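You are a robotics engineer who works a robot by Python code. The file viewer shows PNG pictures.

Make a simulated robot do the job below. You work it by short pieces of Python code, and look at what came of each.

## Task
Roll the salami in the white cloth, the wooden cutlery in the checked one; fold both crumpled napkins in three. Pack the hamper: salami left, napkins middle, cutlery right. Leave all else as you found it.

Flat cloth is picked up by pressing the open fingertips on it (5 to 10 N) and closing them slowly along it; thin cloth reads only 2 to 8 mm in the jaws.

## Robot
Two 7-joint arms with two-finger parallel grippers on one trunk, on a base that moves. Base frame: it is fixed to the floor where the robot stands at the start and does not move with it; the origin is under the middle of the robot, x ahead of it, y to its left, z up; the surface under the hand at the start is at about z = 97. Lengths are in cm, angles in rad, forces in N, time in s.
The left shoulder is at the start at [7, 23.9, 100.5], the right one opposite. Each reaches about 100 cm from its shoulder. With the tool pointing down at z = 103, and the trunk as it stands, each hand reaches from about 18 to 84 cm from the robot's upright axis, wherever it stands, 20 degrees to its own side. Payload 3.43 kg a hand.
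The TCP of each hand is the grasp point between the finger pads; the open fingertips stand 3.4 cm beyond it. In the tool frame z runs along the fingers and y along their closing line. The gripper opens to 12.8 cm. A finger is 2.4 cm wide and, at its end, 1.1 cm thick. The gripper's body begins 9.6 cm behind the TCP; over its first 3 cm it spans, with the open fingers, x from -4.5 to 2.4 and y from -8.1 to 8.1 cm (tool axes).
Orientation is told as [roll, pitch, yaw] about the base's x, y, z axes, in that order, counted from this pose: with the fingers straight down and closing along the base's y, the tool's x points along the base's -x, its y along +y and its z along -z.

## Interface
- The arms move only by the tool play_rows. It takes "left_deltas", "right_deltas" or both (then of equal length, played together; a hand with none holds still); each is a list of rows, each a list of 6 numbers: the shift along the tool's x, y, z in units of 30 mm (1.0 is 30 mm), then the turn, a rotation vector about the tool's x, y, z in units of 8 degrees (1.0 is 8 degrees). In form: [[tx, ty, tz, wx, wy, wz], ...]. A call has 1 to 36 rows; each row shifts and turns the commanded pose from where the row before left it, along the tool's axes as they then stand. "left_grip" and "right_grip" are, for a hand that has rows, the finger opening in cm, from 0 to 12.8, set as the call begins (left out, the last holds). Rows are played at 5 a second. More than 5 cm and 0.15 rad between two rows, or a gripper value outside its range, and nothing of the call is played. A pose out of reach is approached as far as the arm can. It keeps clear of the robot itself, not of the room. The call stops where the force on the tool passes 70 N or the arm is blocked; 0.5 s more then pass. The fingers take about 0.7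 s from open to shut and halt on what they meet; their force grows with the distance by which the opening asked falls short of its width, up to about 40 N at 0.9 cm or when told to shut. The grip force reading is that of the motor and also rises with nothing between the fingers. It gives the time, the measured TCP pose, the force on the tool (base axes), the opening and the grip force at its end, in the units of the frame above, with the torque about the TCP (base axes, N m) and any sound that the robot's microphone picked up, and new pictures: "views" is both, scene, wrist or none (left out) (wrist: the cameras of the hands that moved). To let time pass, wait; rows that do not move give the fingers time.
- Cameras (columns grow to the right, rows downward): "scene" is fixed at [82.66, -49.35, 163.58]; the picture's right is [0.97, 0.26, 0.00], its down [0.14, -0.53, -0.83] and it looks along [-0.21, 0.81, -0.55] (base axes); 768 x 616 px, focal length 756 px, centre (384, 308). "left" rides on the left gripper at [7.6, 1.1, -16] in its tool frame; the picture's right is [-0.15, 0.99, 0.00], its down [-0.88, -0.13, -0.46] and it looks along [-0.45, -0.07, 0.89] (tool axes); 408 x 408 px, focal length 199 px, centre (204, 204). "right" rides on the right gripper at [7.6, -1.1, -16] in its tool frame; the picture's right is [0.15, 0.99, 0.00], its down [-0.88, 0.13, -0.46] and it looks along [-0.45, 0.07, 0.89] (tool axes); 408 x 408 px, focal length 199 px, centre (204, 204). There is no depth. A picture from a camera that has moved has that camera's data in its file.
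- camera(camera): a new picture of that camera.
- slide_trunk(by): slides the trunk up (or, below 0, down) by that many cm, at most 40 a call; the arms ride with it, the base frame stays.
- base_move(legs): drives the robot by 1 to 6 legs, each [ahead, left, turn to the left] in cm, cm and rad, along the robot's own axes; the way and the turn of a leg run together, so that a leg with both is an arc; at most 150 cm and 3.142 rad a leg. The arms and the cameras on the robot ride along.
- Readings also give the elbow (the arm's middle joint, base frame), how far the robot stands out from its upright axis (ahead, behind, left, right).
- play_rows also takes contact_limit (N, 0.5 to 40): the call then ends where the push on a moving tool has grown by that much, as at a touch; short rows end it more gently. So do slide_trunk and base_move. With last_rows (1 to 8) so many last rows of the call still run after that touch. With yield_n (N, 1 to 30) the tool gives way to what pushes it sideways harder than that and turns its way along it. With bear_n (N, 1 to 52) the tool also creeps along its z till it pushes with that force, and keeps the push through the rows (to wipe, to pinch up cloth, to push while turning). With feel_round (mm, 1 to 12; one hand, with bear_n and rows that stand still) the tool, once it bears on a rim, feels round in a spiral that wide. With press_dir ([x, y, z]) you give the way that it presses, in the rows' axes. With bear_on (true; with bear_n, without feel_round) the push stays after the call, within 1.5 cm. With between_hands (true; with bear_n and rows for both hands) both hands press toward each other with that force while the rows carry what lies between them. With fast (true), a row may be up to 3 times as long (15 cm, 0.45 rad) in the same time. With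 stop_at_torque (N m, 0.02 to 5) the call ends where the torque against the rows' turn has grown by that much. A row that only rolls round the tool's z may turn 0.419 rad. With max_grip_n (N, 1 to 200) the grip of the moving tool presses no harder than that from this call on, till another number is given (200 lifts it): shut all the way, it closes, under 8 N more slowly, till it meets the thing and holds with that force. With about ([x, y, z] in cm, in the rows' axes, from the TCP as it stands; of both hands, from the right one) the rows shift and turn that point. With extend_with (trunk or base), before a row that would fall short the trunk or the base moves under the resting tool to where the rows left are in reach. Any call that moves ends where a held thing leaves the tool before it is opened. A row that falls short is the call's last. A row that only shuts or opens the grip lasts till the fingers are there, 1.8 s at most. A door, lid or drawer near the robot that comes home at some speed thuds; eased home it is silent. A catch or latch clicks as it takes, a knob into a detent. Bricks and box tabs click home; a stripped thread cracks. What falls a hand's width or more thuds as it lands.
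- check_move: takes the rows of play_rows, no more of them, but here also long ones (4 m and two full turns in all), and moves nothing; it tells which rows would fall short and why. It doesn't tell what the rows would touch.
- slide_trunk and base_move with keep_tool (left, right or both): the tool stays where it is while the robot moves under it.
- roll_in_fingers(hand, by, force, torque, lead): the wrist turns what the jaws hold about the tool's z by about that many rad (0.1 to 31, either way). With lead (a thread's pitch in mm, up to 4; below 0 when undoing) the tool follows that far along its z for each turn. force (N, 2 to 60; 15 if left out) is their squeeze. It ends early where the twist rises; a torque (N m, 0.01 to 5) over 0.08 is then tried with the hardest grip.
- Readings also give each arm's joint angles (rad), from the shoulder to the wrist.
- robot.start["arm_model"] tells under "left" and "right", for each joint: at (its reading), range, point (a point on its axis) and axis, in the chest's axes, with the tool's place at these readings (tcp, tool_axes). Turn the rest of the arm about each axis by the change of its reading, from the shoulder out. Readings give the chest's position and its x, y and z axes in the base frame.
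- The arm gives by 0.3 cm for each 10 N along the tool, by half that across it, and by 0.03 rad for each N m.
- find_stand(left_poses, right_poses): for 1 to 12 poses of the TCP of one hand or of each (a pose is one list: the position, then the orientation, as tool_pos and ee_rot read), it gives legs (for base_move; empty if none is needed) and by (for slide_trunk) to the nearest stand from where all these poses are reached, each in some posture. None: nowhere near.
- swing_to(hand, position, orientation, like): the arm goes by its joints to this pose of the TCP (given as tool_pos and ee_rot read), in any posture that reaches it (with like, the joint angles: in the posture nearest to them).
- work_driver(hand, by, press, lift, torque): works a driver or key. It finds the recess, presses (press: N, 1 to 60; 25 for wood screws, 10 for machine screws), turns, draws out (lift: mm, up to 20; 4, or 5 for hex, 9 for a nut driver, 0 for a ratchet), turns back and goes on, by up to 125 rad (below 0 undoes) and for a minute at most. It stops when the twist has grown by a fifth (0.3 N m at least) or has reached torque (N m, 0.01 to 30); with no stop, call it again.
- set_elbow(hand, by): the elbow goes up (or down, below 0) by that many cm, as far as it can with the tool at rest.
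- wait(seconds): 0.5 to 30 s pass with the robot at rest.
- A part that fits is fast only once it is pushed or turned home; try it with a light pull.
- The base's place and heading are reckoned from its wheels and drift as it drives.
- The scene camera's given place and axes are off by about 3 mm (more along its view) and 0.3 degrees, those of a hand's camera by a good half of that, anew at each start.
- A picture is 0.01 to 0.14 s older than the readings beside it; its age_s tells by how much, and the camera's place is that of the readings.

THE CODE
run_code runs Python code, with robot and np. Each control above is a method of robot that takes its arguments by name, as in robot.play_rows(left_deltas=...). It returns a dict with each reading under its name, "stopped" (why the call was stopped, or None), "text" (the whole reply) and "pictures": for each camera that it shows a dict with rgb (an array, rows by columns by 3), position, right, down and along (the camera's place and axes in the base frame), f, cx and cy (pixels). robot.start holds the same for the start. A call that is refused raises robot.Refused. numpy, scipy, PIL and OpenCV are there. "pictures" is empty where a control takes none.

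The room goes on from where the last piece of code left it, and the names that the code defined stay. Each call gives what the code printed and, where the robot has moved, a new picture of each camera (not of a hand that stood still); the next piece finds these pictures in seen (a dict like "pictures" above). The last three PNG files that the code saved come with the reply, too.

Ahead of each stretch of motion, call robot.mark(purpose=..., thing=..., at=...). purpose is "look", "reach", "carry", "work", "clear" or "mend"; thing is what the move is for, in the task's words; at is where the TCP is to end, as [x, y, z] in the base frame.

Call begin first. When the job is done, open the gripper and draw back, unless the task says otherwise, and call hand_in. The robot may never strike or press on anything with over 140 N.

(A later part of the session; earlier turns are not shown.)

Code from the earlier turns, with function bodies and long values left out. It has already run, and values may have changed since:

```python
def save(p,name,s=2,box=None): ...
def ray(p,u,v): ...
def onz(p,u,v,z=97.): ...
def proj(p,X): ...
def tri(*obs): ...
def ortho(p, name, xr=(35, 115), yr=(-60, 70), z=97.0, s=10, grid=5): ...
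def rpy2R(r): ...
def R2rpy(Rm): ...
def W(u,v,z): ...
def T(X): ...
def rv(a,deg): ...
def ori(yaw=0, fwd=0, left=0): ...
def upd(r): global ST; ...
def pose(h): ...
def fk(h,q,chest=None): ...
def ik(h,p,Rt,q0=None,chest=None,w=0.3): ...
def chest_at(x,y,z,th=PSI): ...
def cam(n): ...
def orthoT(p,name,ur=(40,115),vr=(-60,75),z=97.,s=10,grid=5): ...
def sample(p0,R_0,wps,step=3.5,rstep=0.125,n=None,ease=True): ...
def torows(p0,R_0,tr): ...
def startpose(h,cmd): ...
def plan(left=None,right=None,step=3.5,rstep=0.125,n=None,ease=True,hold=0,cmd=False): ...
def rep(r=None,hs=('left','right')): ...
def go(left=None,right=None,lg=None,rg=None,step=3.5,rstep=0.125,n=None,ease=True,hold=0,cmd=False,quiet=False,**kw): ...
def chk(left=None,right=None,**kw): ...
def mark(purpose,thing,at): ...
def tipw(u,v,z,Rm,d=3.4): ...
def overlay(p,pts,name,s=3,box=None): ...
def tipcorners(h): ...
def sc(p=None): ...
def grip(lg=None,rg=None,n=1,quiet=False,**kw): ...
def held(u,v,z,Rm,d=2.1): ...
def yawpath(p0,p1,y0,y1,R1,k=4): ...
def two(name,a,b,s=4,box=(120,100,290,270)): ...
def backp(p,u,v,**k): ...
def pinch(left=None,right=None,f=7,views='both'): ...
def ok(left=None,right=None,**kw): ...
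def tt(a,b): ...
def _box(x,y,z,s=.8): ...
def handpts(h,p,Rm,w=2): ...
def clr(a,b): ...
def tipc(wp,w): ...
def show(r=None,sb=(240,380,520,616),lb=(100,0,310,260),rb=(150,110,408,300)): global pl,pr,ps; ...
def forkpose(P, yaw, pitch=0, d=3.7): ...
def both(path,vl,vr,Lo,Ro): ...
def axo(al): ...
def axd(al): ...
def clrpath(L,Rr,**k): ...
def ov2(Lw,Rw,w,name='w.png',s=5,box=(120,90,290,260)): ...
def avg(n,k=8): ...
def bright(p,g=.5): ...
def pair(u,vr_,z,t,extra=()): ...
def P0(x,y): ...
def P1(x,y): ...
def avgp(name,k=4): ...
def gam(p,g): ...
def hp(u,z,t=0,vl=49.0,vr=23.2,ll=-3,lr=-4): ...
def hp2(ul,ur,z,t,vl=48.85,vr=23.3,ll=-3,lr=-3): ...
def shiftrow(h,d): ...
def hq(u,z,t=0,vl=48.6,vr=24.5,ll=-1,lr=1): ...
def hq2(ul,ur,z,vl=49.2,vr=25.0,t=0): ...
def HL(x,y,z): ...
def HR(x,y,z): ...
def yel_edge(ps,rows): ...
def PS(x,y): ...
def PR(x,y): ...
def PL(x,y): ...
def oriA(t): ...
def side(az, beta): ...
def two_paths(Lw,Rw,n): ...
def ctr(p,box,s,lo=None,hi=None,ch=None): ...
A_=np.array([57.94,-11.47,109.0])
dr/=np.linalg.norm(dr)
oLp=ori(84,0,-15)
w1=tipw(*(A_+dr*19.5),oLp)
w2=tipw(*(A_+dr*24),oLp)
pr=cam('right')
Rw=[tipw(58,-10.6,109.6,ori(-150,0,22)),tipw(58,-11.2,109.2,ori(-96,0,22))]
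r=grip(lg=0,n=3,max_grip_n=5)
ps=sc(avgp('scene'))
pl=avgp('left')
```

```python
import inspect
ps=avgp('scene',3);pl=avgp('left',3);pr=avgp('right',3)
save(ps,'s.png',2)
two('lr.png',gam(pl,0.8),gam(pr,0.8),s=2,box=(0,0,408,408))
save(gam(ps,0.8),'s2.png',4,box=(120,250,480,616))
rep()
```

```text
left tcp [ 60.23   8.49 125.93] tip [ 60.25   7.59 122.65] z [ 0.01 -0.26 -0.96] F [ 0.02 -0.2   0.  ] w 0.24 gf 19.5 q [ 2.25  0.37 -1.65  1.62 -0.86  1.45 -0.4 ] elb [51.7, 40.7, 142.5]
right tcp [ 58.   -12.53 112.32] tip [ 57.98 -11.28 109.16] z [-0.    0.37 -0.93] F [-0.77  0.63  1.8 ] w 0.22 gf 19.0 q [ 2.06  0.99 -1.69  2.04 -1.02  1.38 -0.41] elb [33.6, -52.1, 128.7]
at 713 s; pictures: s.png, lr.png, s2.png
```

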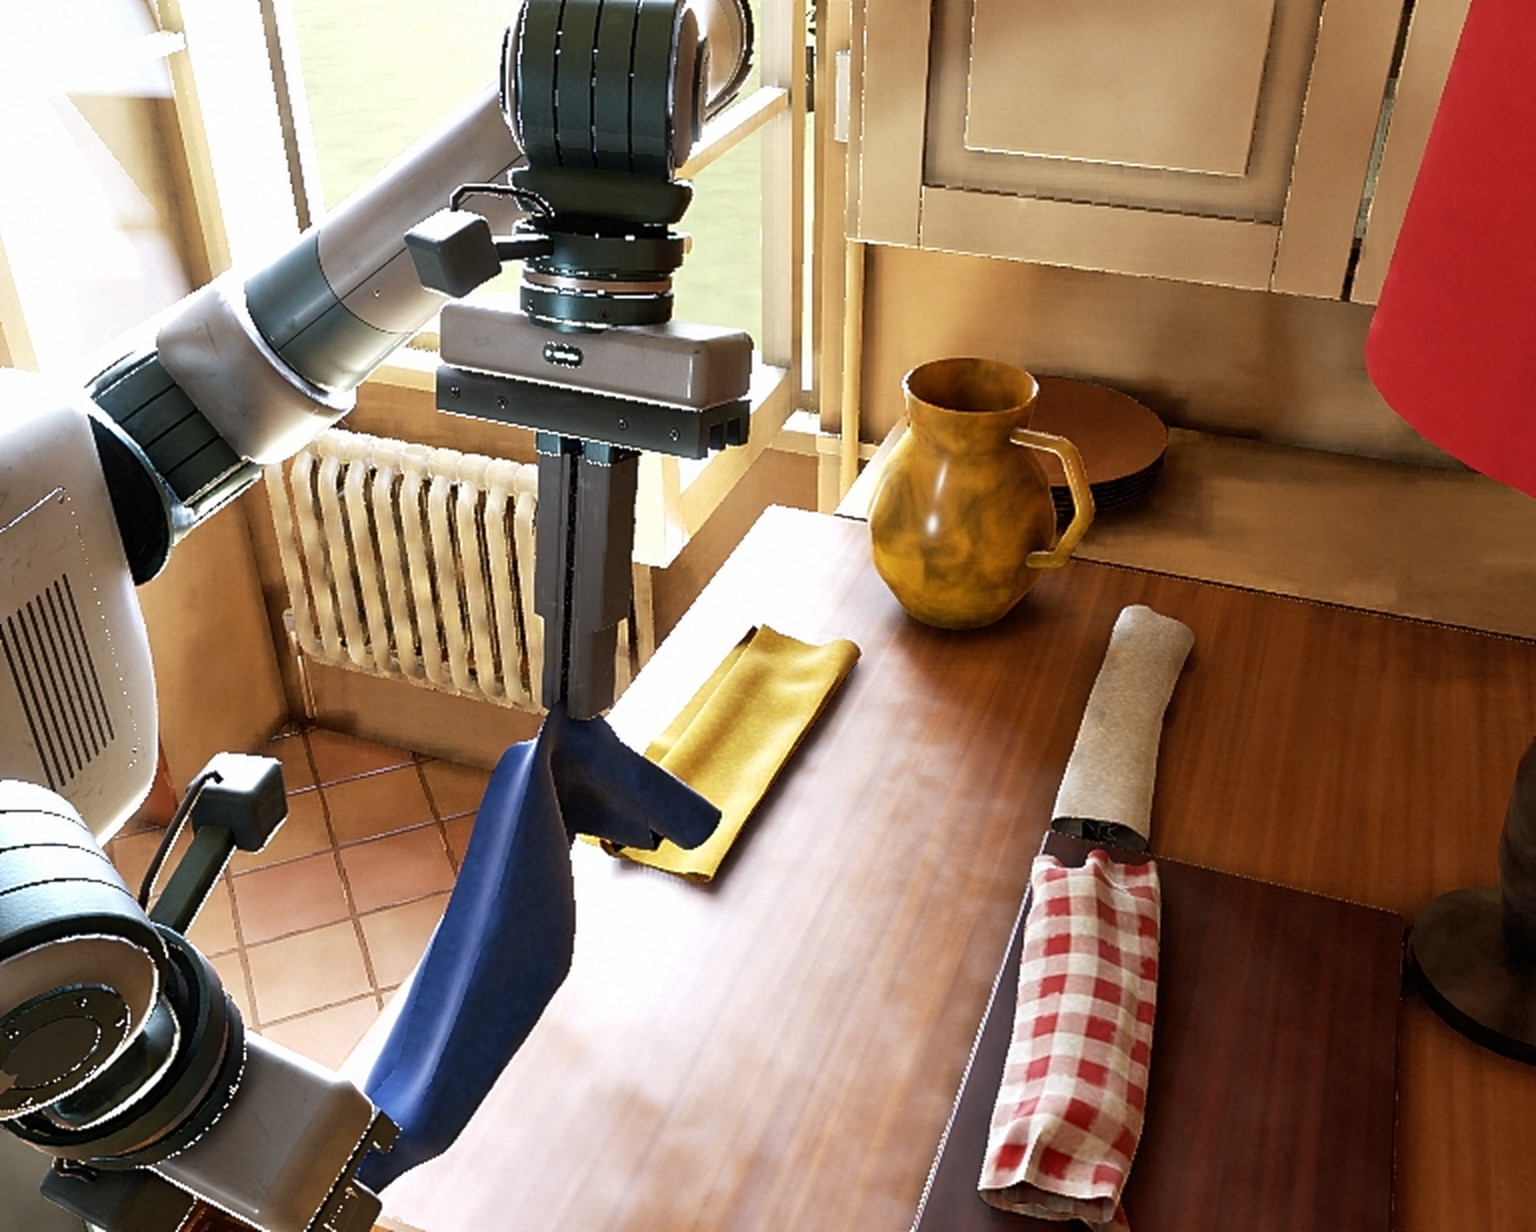

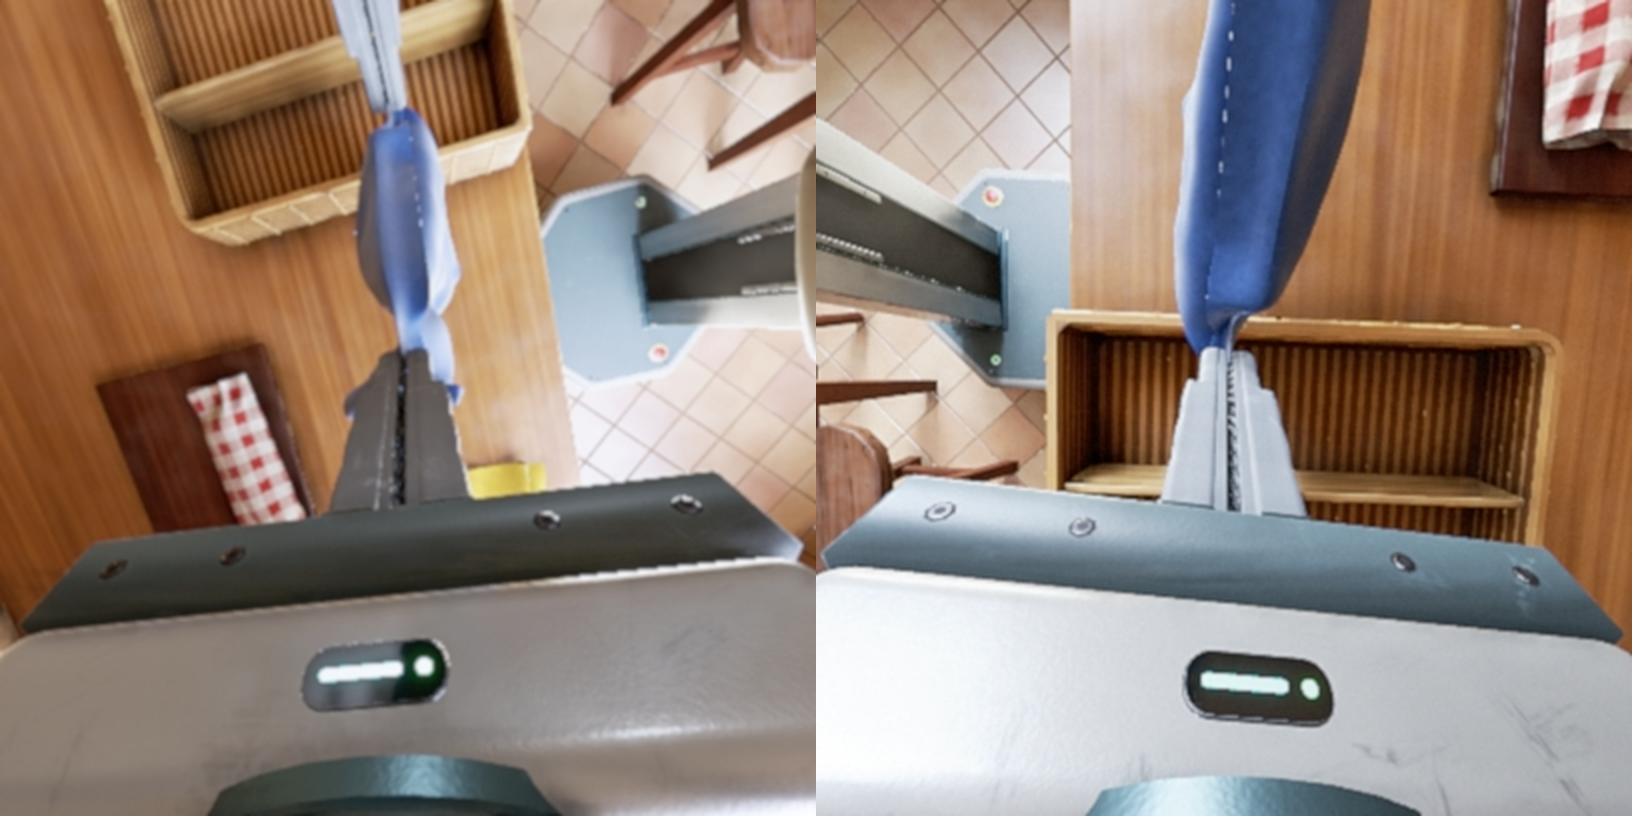

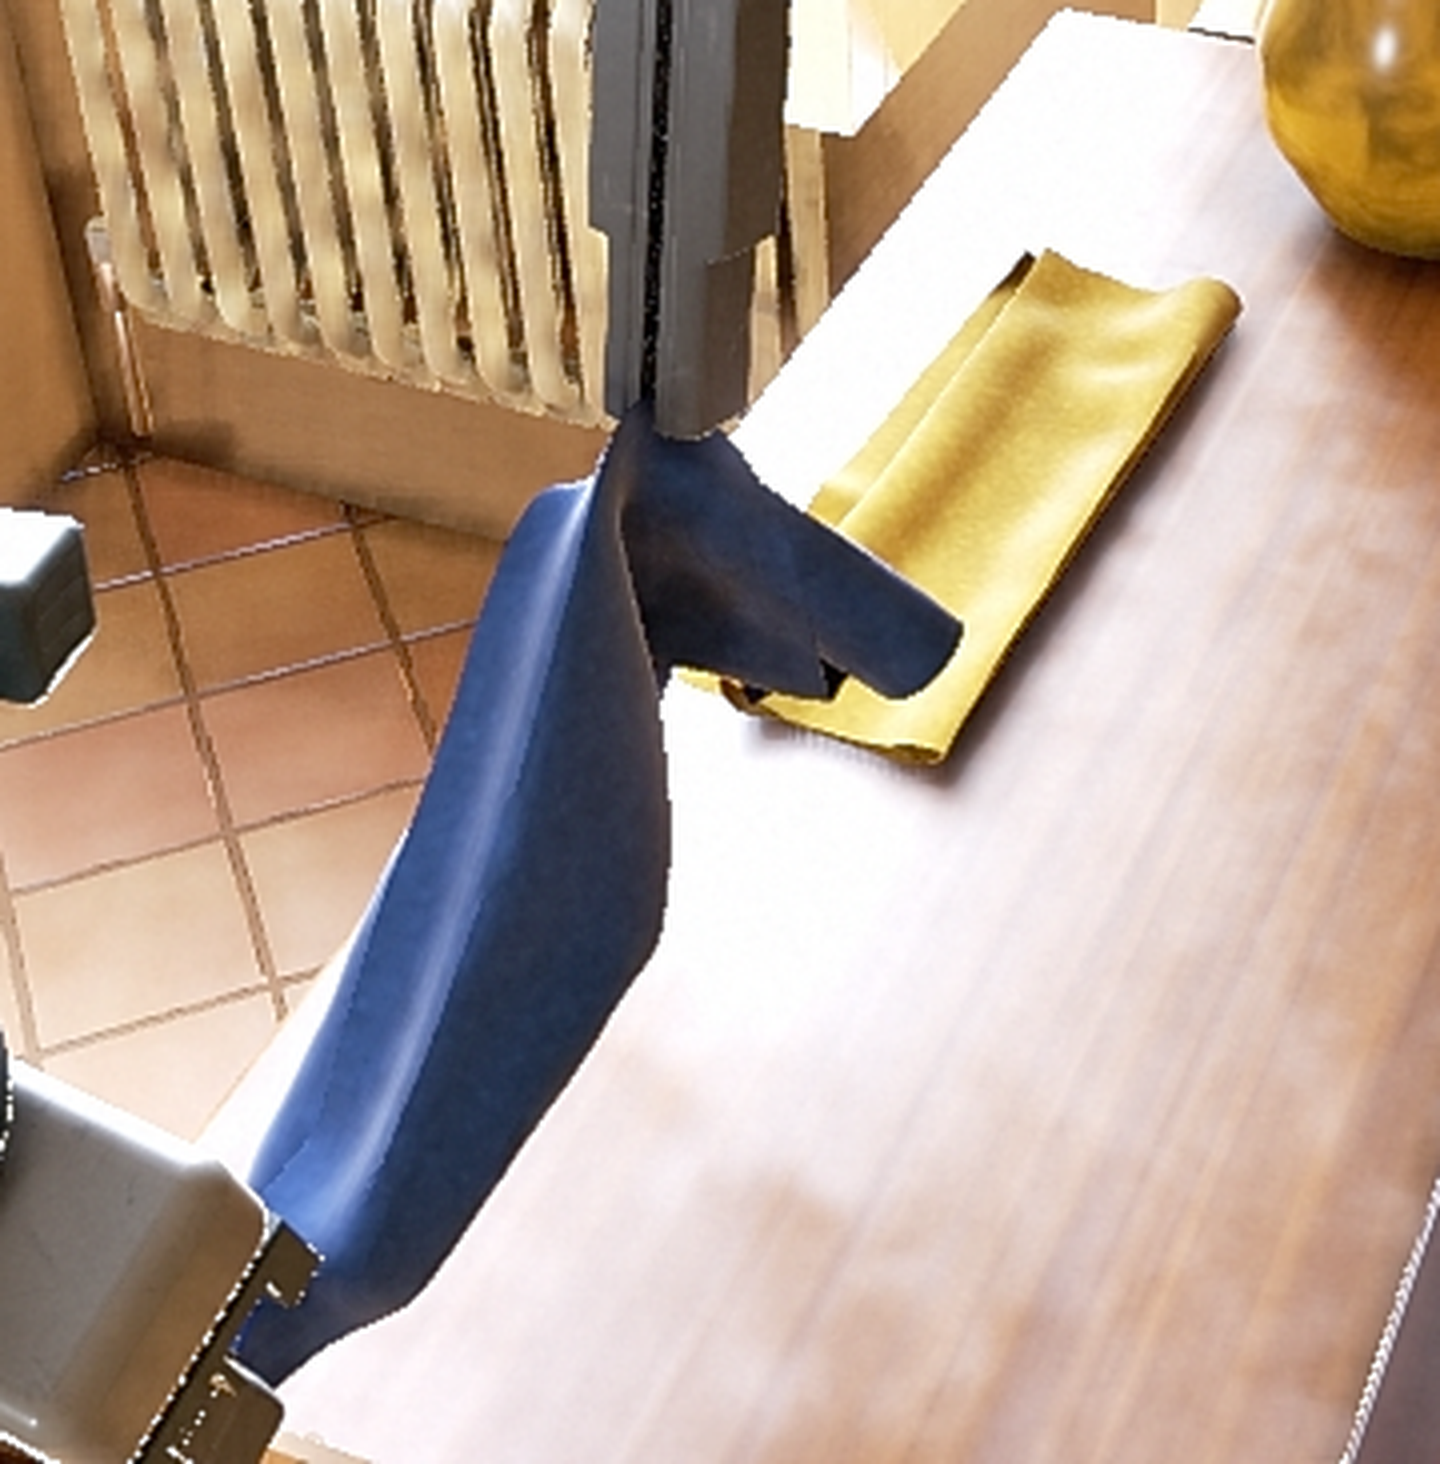

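```python
ps=avgp('scene',6);S=sc(ps)
save(gam(ps,0.45),'s2.png',9,box=(240,340,380,460))
save(gam(avgp('left',4),0.8),'l2.png',8,box=(150,40,260,230))
for nm,(x,y) in dict(tent=(360,407.5),tent2=(347,423),c2=(326,424),dark=(307.5,425),pouch=(286,483),sh=(255,373)).items():
    print(nm,[backp(S,x,y,u_=uu).round(1) for uu in (54,57,60,63)])
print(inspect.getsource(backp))
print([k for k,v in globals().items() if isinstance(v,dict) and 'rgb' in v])
```

```text
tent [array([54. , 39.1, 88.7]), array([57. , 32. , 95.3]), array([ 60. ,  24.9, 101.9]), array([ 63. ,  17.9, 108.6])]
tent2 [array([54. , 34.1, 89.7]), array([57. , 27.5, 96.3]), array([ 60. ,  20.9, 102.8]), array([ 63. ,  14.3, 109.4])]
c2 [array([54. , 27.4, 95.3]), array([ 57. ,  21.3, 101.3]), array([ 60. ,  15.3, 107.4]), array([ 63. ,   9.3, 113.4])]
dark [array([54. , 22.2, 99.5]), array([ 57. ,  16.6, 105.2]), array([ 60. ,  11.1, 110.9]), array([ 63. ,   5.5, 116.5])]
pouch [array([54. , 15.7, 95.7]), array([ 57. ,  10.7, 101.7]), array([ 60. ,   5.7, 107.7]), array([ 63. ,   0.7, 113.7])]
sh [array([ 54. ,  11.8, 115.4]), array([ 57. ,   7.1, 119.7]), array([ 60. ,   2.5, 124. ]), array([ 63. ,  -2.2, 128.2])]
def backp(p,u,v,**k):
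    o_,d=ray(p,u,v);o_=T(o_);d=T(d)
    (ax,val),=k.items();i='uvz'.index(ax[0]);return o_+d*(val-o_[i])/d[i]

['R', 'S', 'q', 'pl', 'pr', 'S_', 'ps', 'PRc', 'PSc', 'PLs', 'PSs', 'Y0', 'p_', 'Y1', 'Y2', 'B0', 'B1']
at 713 s; pictures: s2.png, l2.png
```

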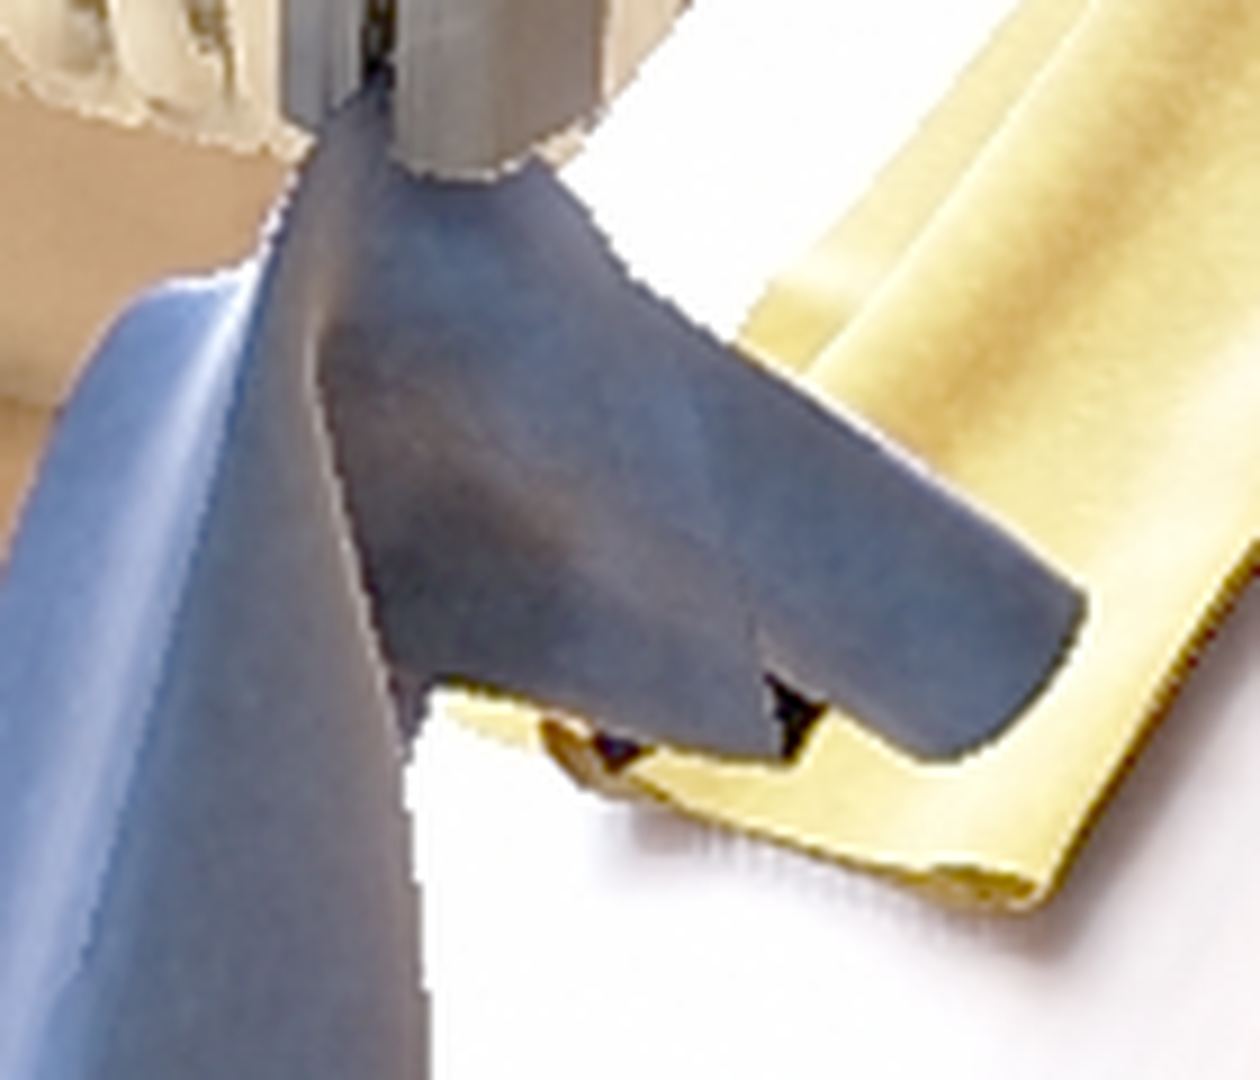

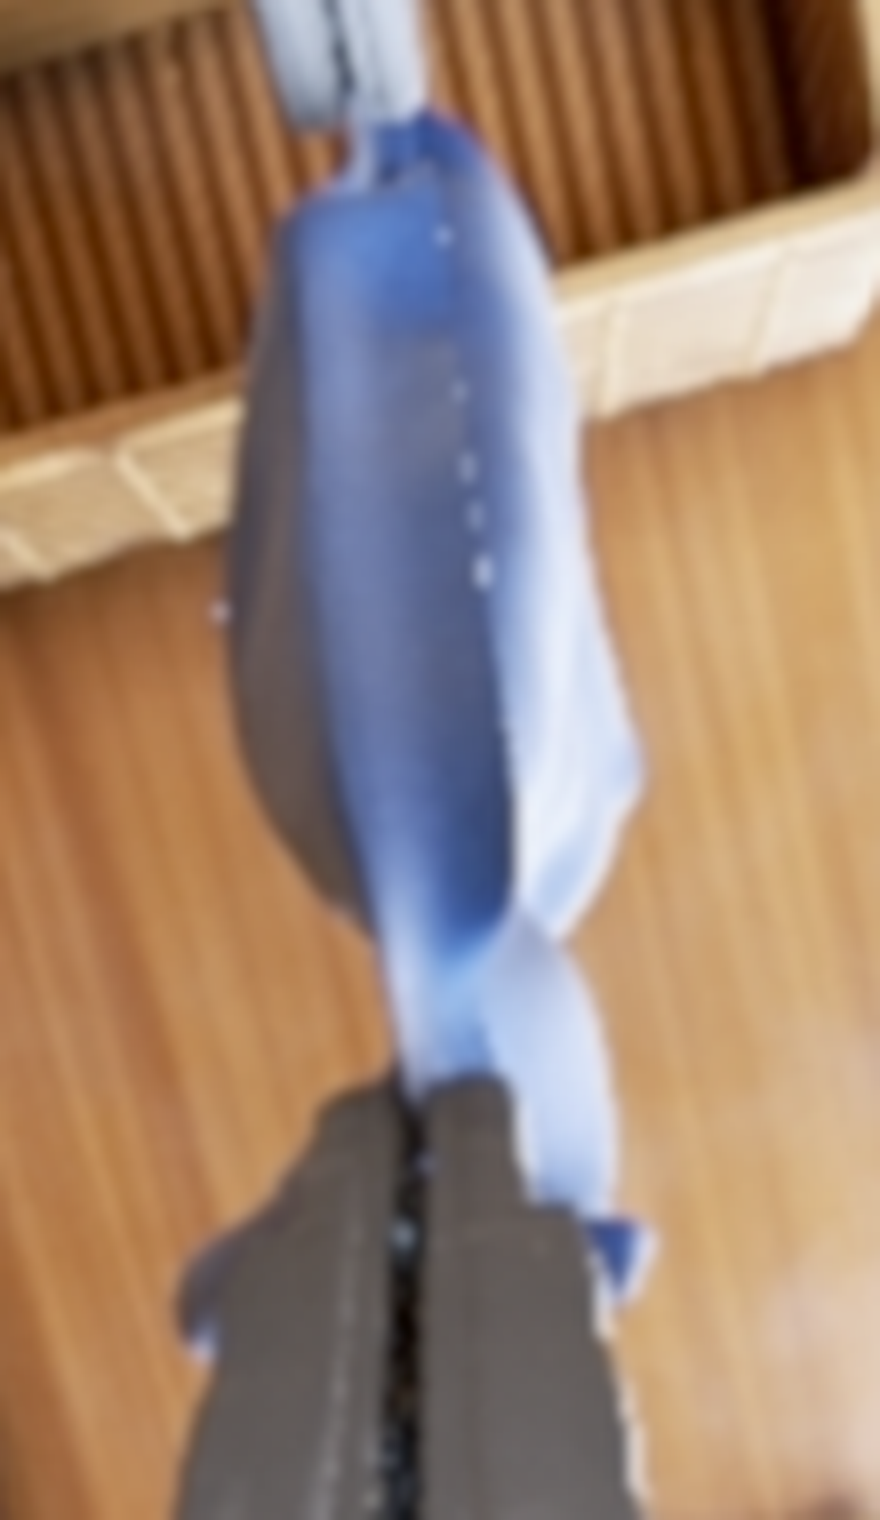

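```python
for nm in ['B0','B1']:
    p=globals()[nm];print(nm,p['rgb'].shape,T(p['position']).round(1),T(p['along']).round(2))
    save(gam(p,0.7),nm+'.png',3 if p['rgb'].shape[0]<500 else 2)
import os,glob
print(sorted([(round(os.path.getmtime(f)),f) for f in glob.glob('*.png')])[-15:]);print(os.getcwd())
```

```text
B0 (408, 408, 3) [ 78.6 -28.1 125.5] [ 0.63  0.06 -0.78]
B1 (408, 408, 3) [ 95.5 -23.2 123.2] [-0.18 -0.18 -0.97]
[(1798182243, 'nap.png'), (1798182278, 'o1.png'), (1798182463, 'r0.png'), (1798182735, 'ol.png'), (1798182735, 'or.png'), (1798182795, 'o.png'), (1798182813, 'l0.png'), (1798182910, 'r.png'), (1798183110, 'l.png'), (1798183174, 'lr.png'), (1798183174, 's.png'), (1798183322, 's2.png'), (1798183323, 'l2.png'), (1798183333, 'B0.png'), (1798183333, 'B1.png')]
/workdir/runs/start0
at 713 s; pictures: B0.png, B1.png
```

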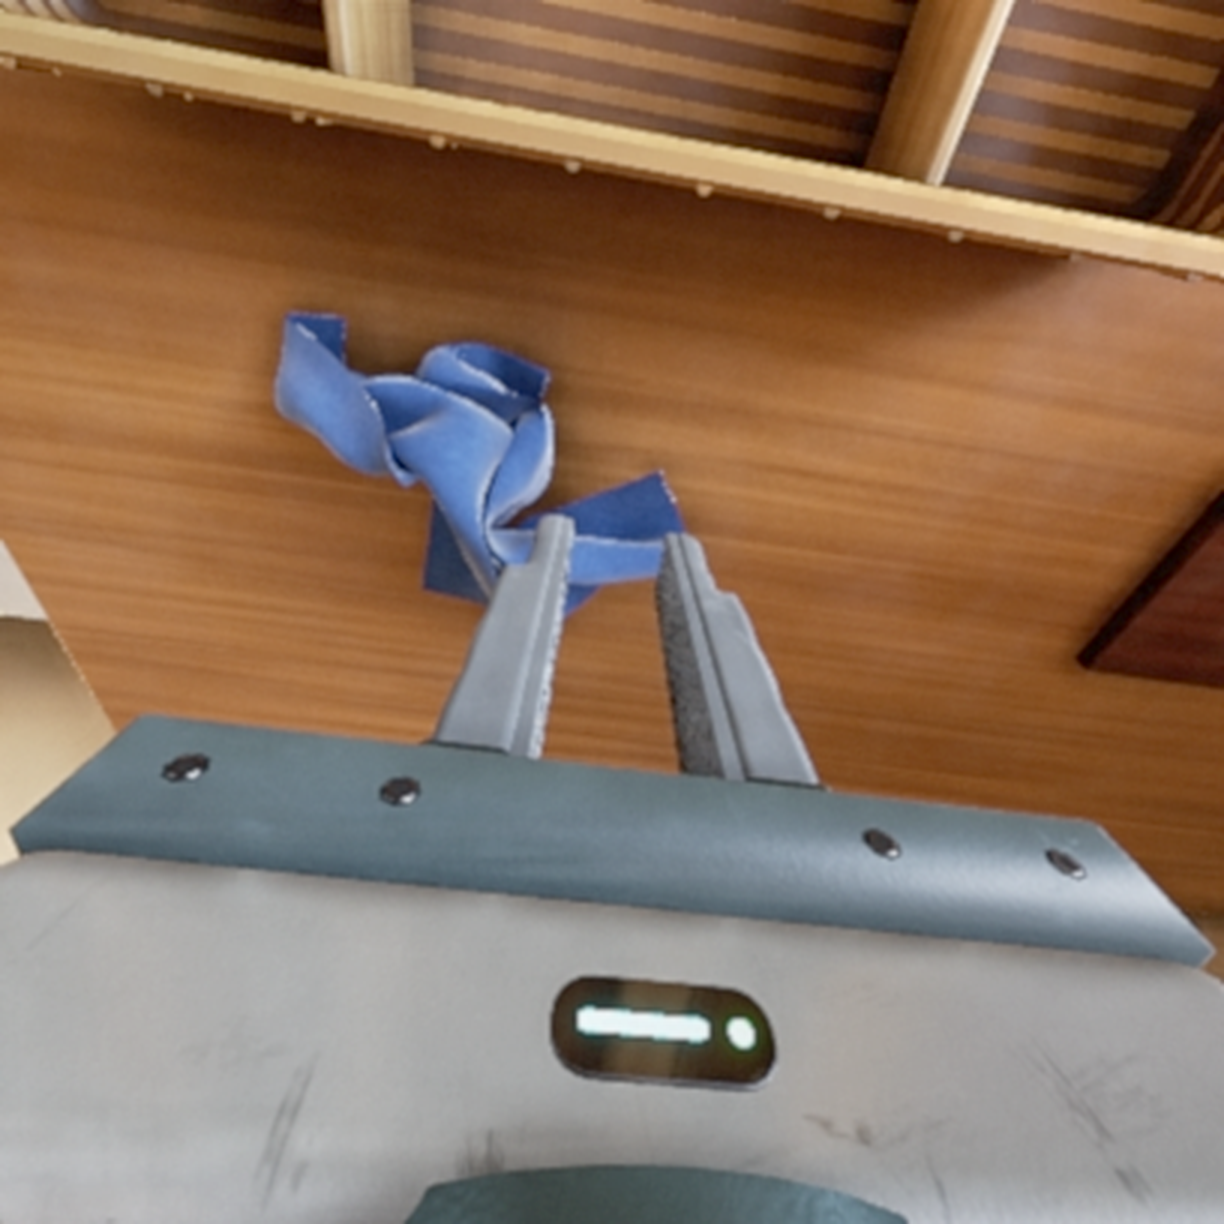

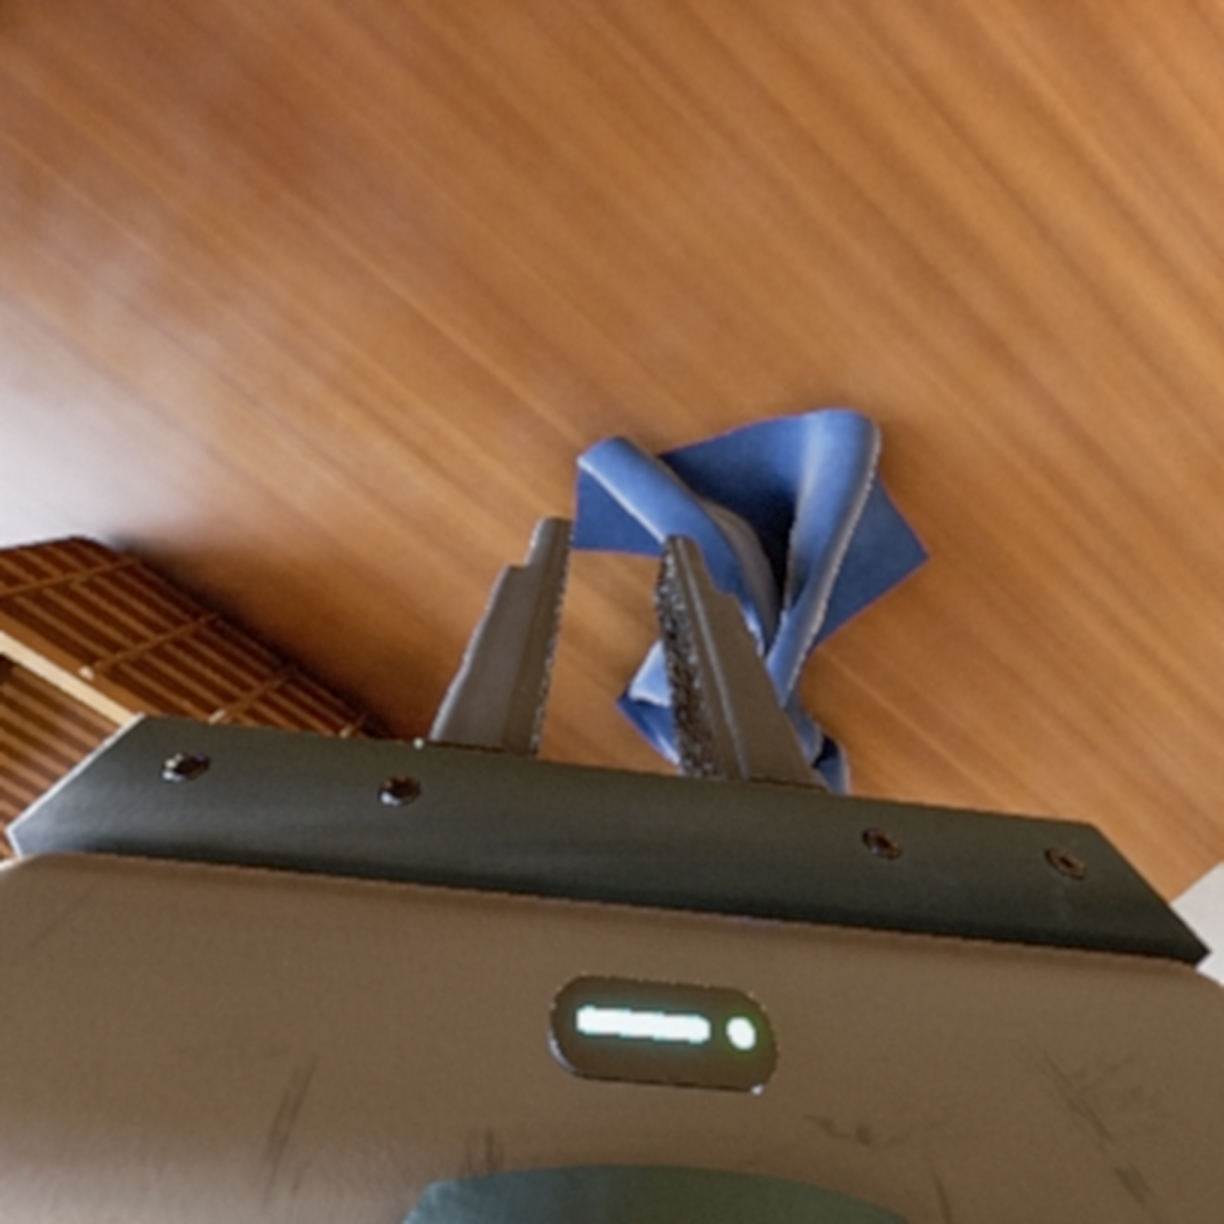

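View /workdir/runs/start0/ol.png

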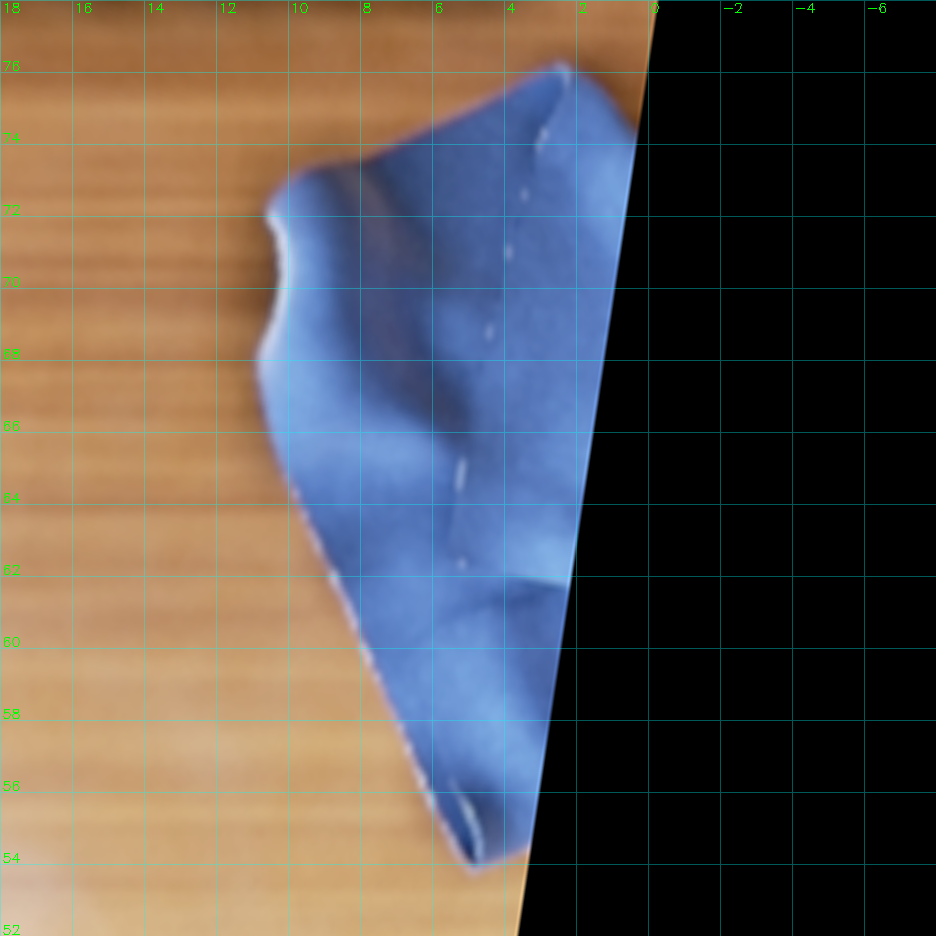

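View /workdir/runs/start0/o.png

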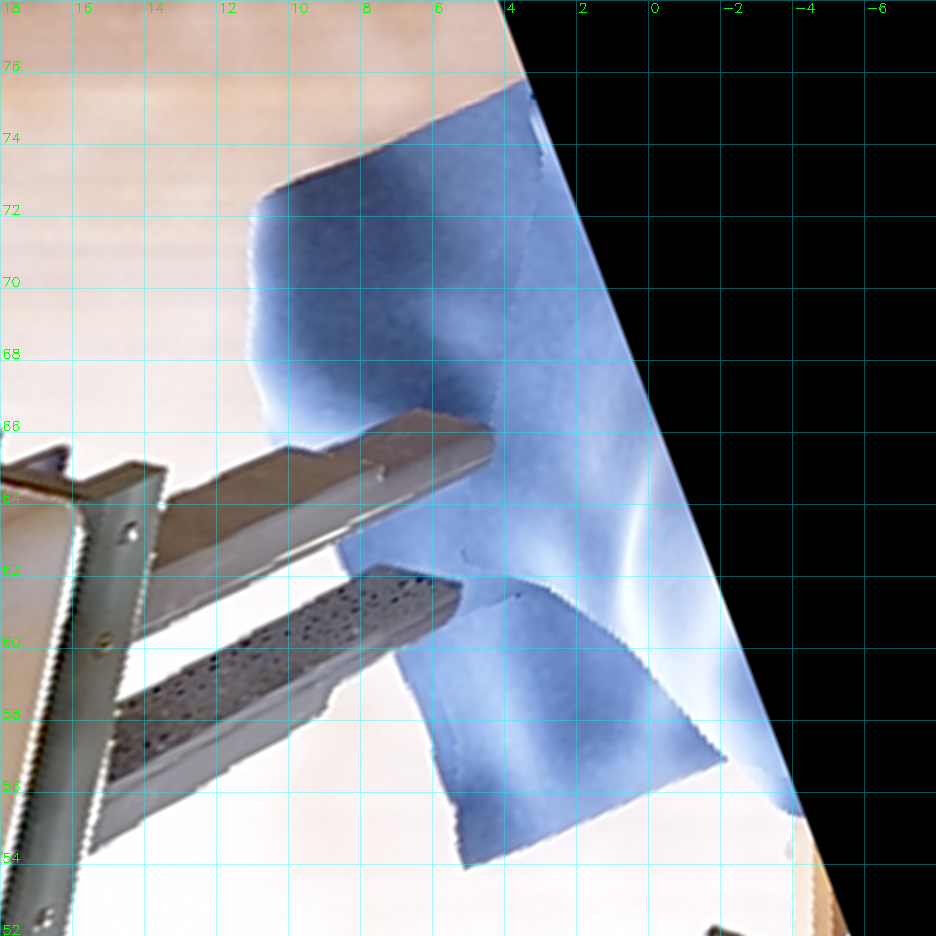

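```python
Rw=[tipw(60,-7,125,ori(-93,0,14)),tipw(62,2,137,ori(-90,0,5))]
Lw=[tipw(61,13,122,ori(88,0,-35)),tipw(62,14.5,119,side(-90,35))]
for a,b in zip(sample(*pose('left'),Lw,n=10),sample(*pose('right'),Rw,n=10)):
    print(round(np.linalg.norm(a[0]+a[1][:,2]*3.4-b[0]-b[1][:,2]*3.4),1),round(clr(a,b),1),end=' | ')
print()
Lb=[tipw(62,24,121,side(-90,32))]
if ok(Lw+Lb,Rw):
    mark('mend','blue napkin',Rw[-1][0])
    go(Lw,Rw,quiet=True)
    grip(lg=4.5,n=2,quiet=True,max_grip_n=20)
    mark('mend','blue napkin',Lb[-1][0])
    go(Lb,hold=4)
    ps=avgp('scene',3);pl=avgp('left',3);pr=avgp('right',3)
    save(gam(ps,0.7),'s.png',2)
    two('lr.png',gam(pl,0.8),gam(pr,0.8),s=2,box=(0,0,408,408))
```

```text
22.8 14.3 | 21.9 14.8 | 21.2 15.0 | 20.7 15.3 | 20.3 15.9 | 20.2 16.7 | 20.3 17.7 | 20.8 18.5 | 21.5 19.4 | 21.9 19.3 | 
rows 9 t 719.2
left tcp [ 62.03  26.92 122.77] tip [ 62.05  24.04 120.96] z [ 0.01 -0.85 -0.53] F [-1.21  0.08  1.2 ] w 4.5 gf 0.0 q [ 1.86  1.04 -1.44  1.85 -0.66  1.11 -0.76] elb [45.1, 64.6, 124.2]
  > left_mean force: [-1.05, 0.41, 1.18]
  > right_mean force: [-0.35, 0.48, 0.8]
  > left joints allow a turn about the tool's z of: [2.443, -4.363]
at 720 s; pictures: scene, right, left, s.png, lr.png
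```

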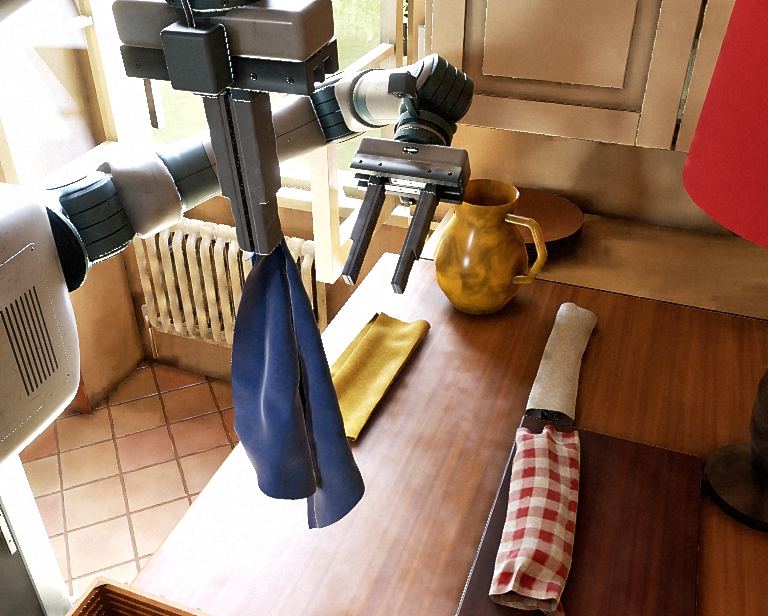

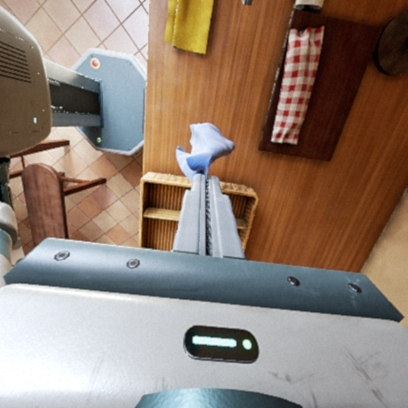

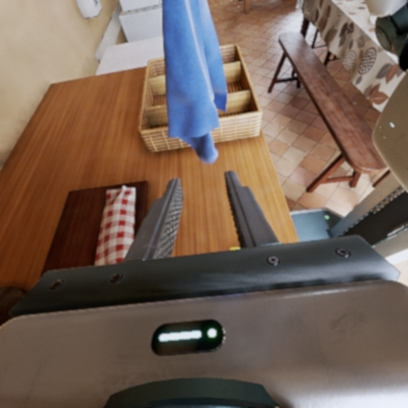

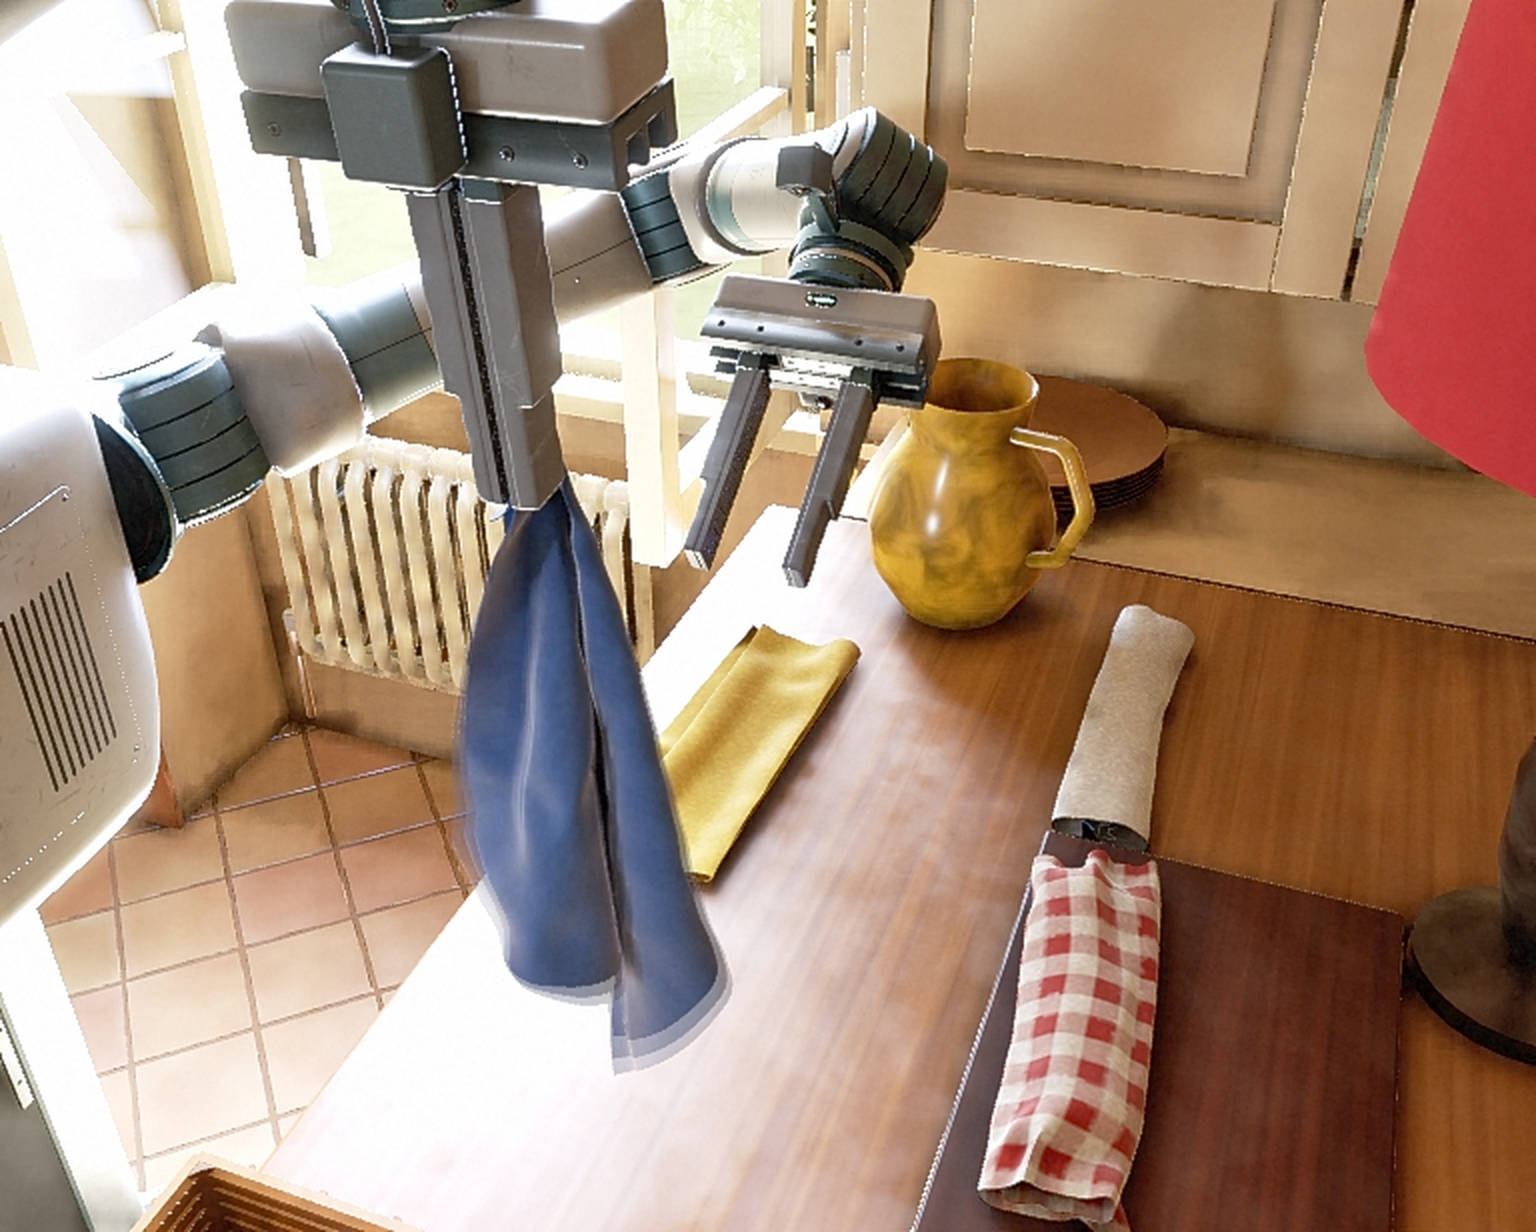

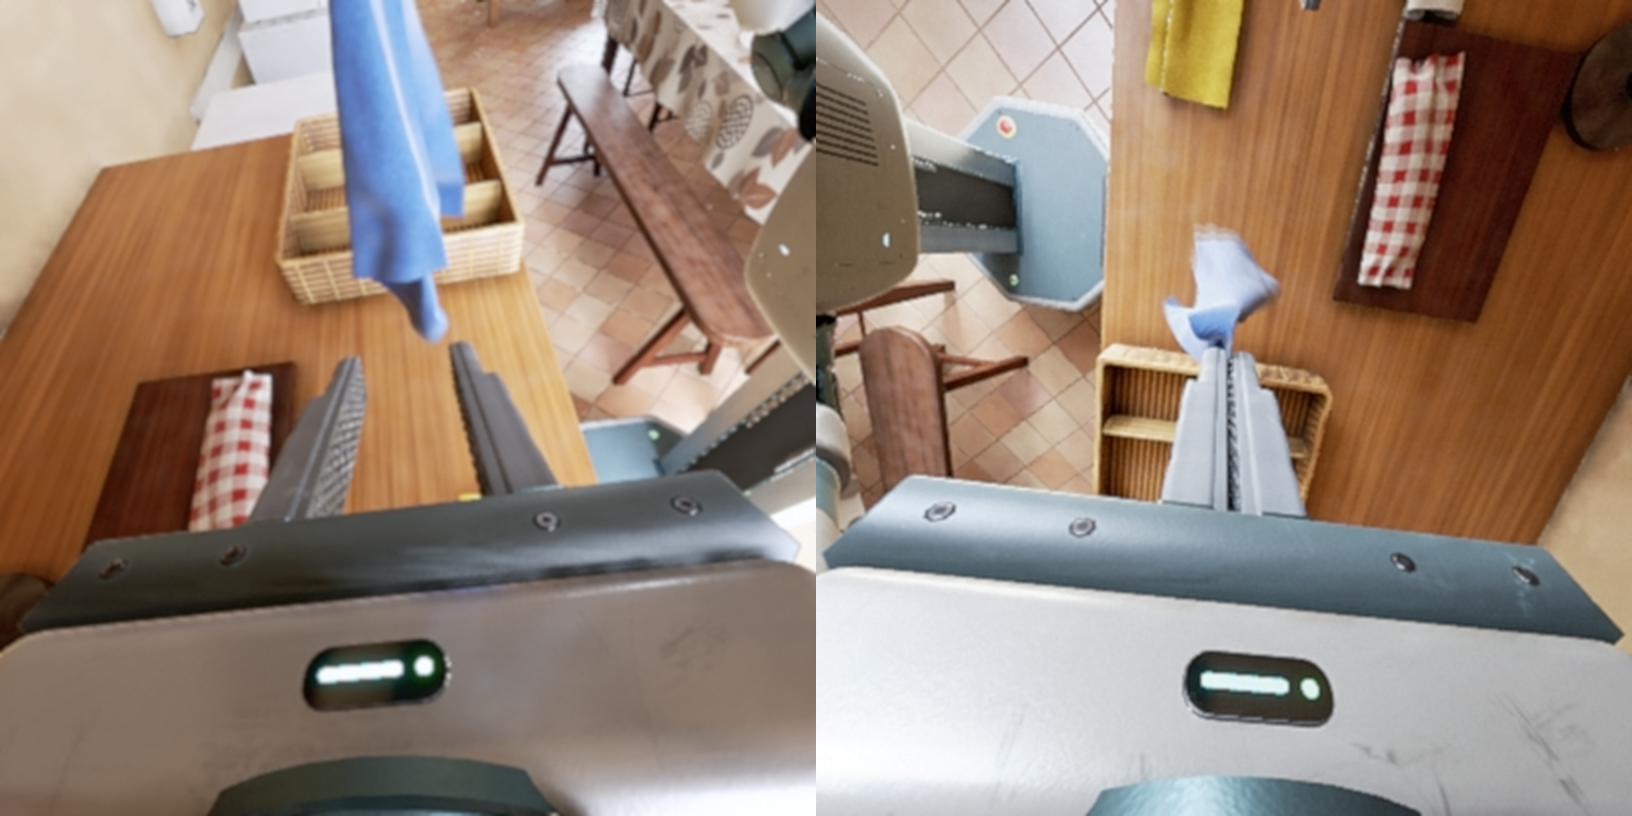

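```python
upd(robot.wait(seconds=3))
ps=avgp('scene',3);pl=avgp('left',3);pr=avgp('right',3)
BENCH=[pl,pr]
save(gam(ps,0.55),'s.png',4,box=(200,230,400,560))
save(gam(pl,0.9),'l.png',7,box=(140,0,260,190))
save(gam(pr,0.9),'r.png',10,box=(150,100,260,200))
```

```text
at 726 s; pictures: scene, s.png, l.png, r.png
```

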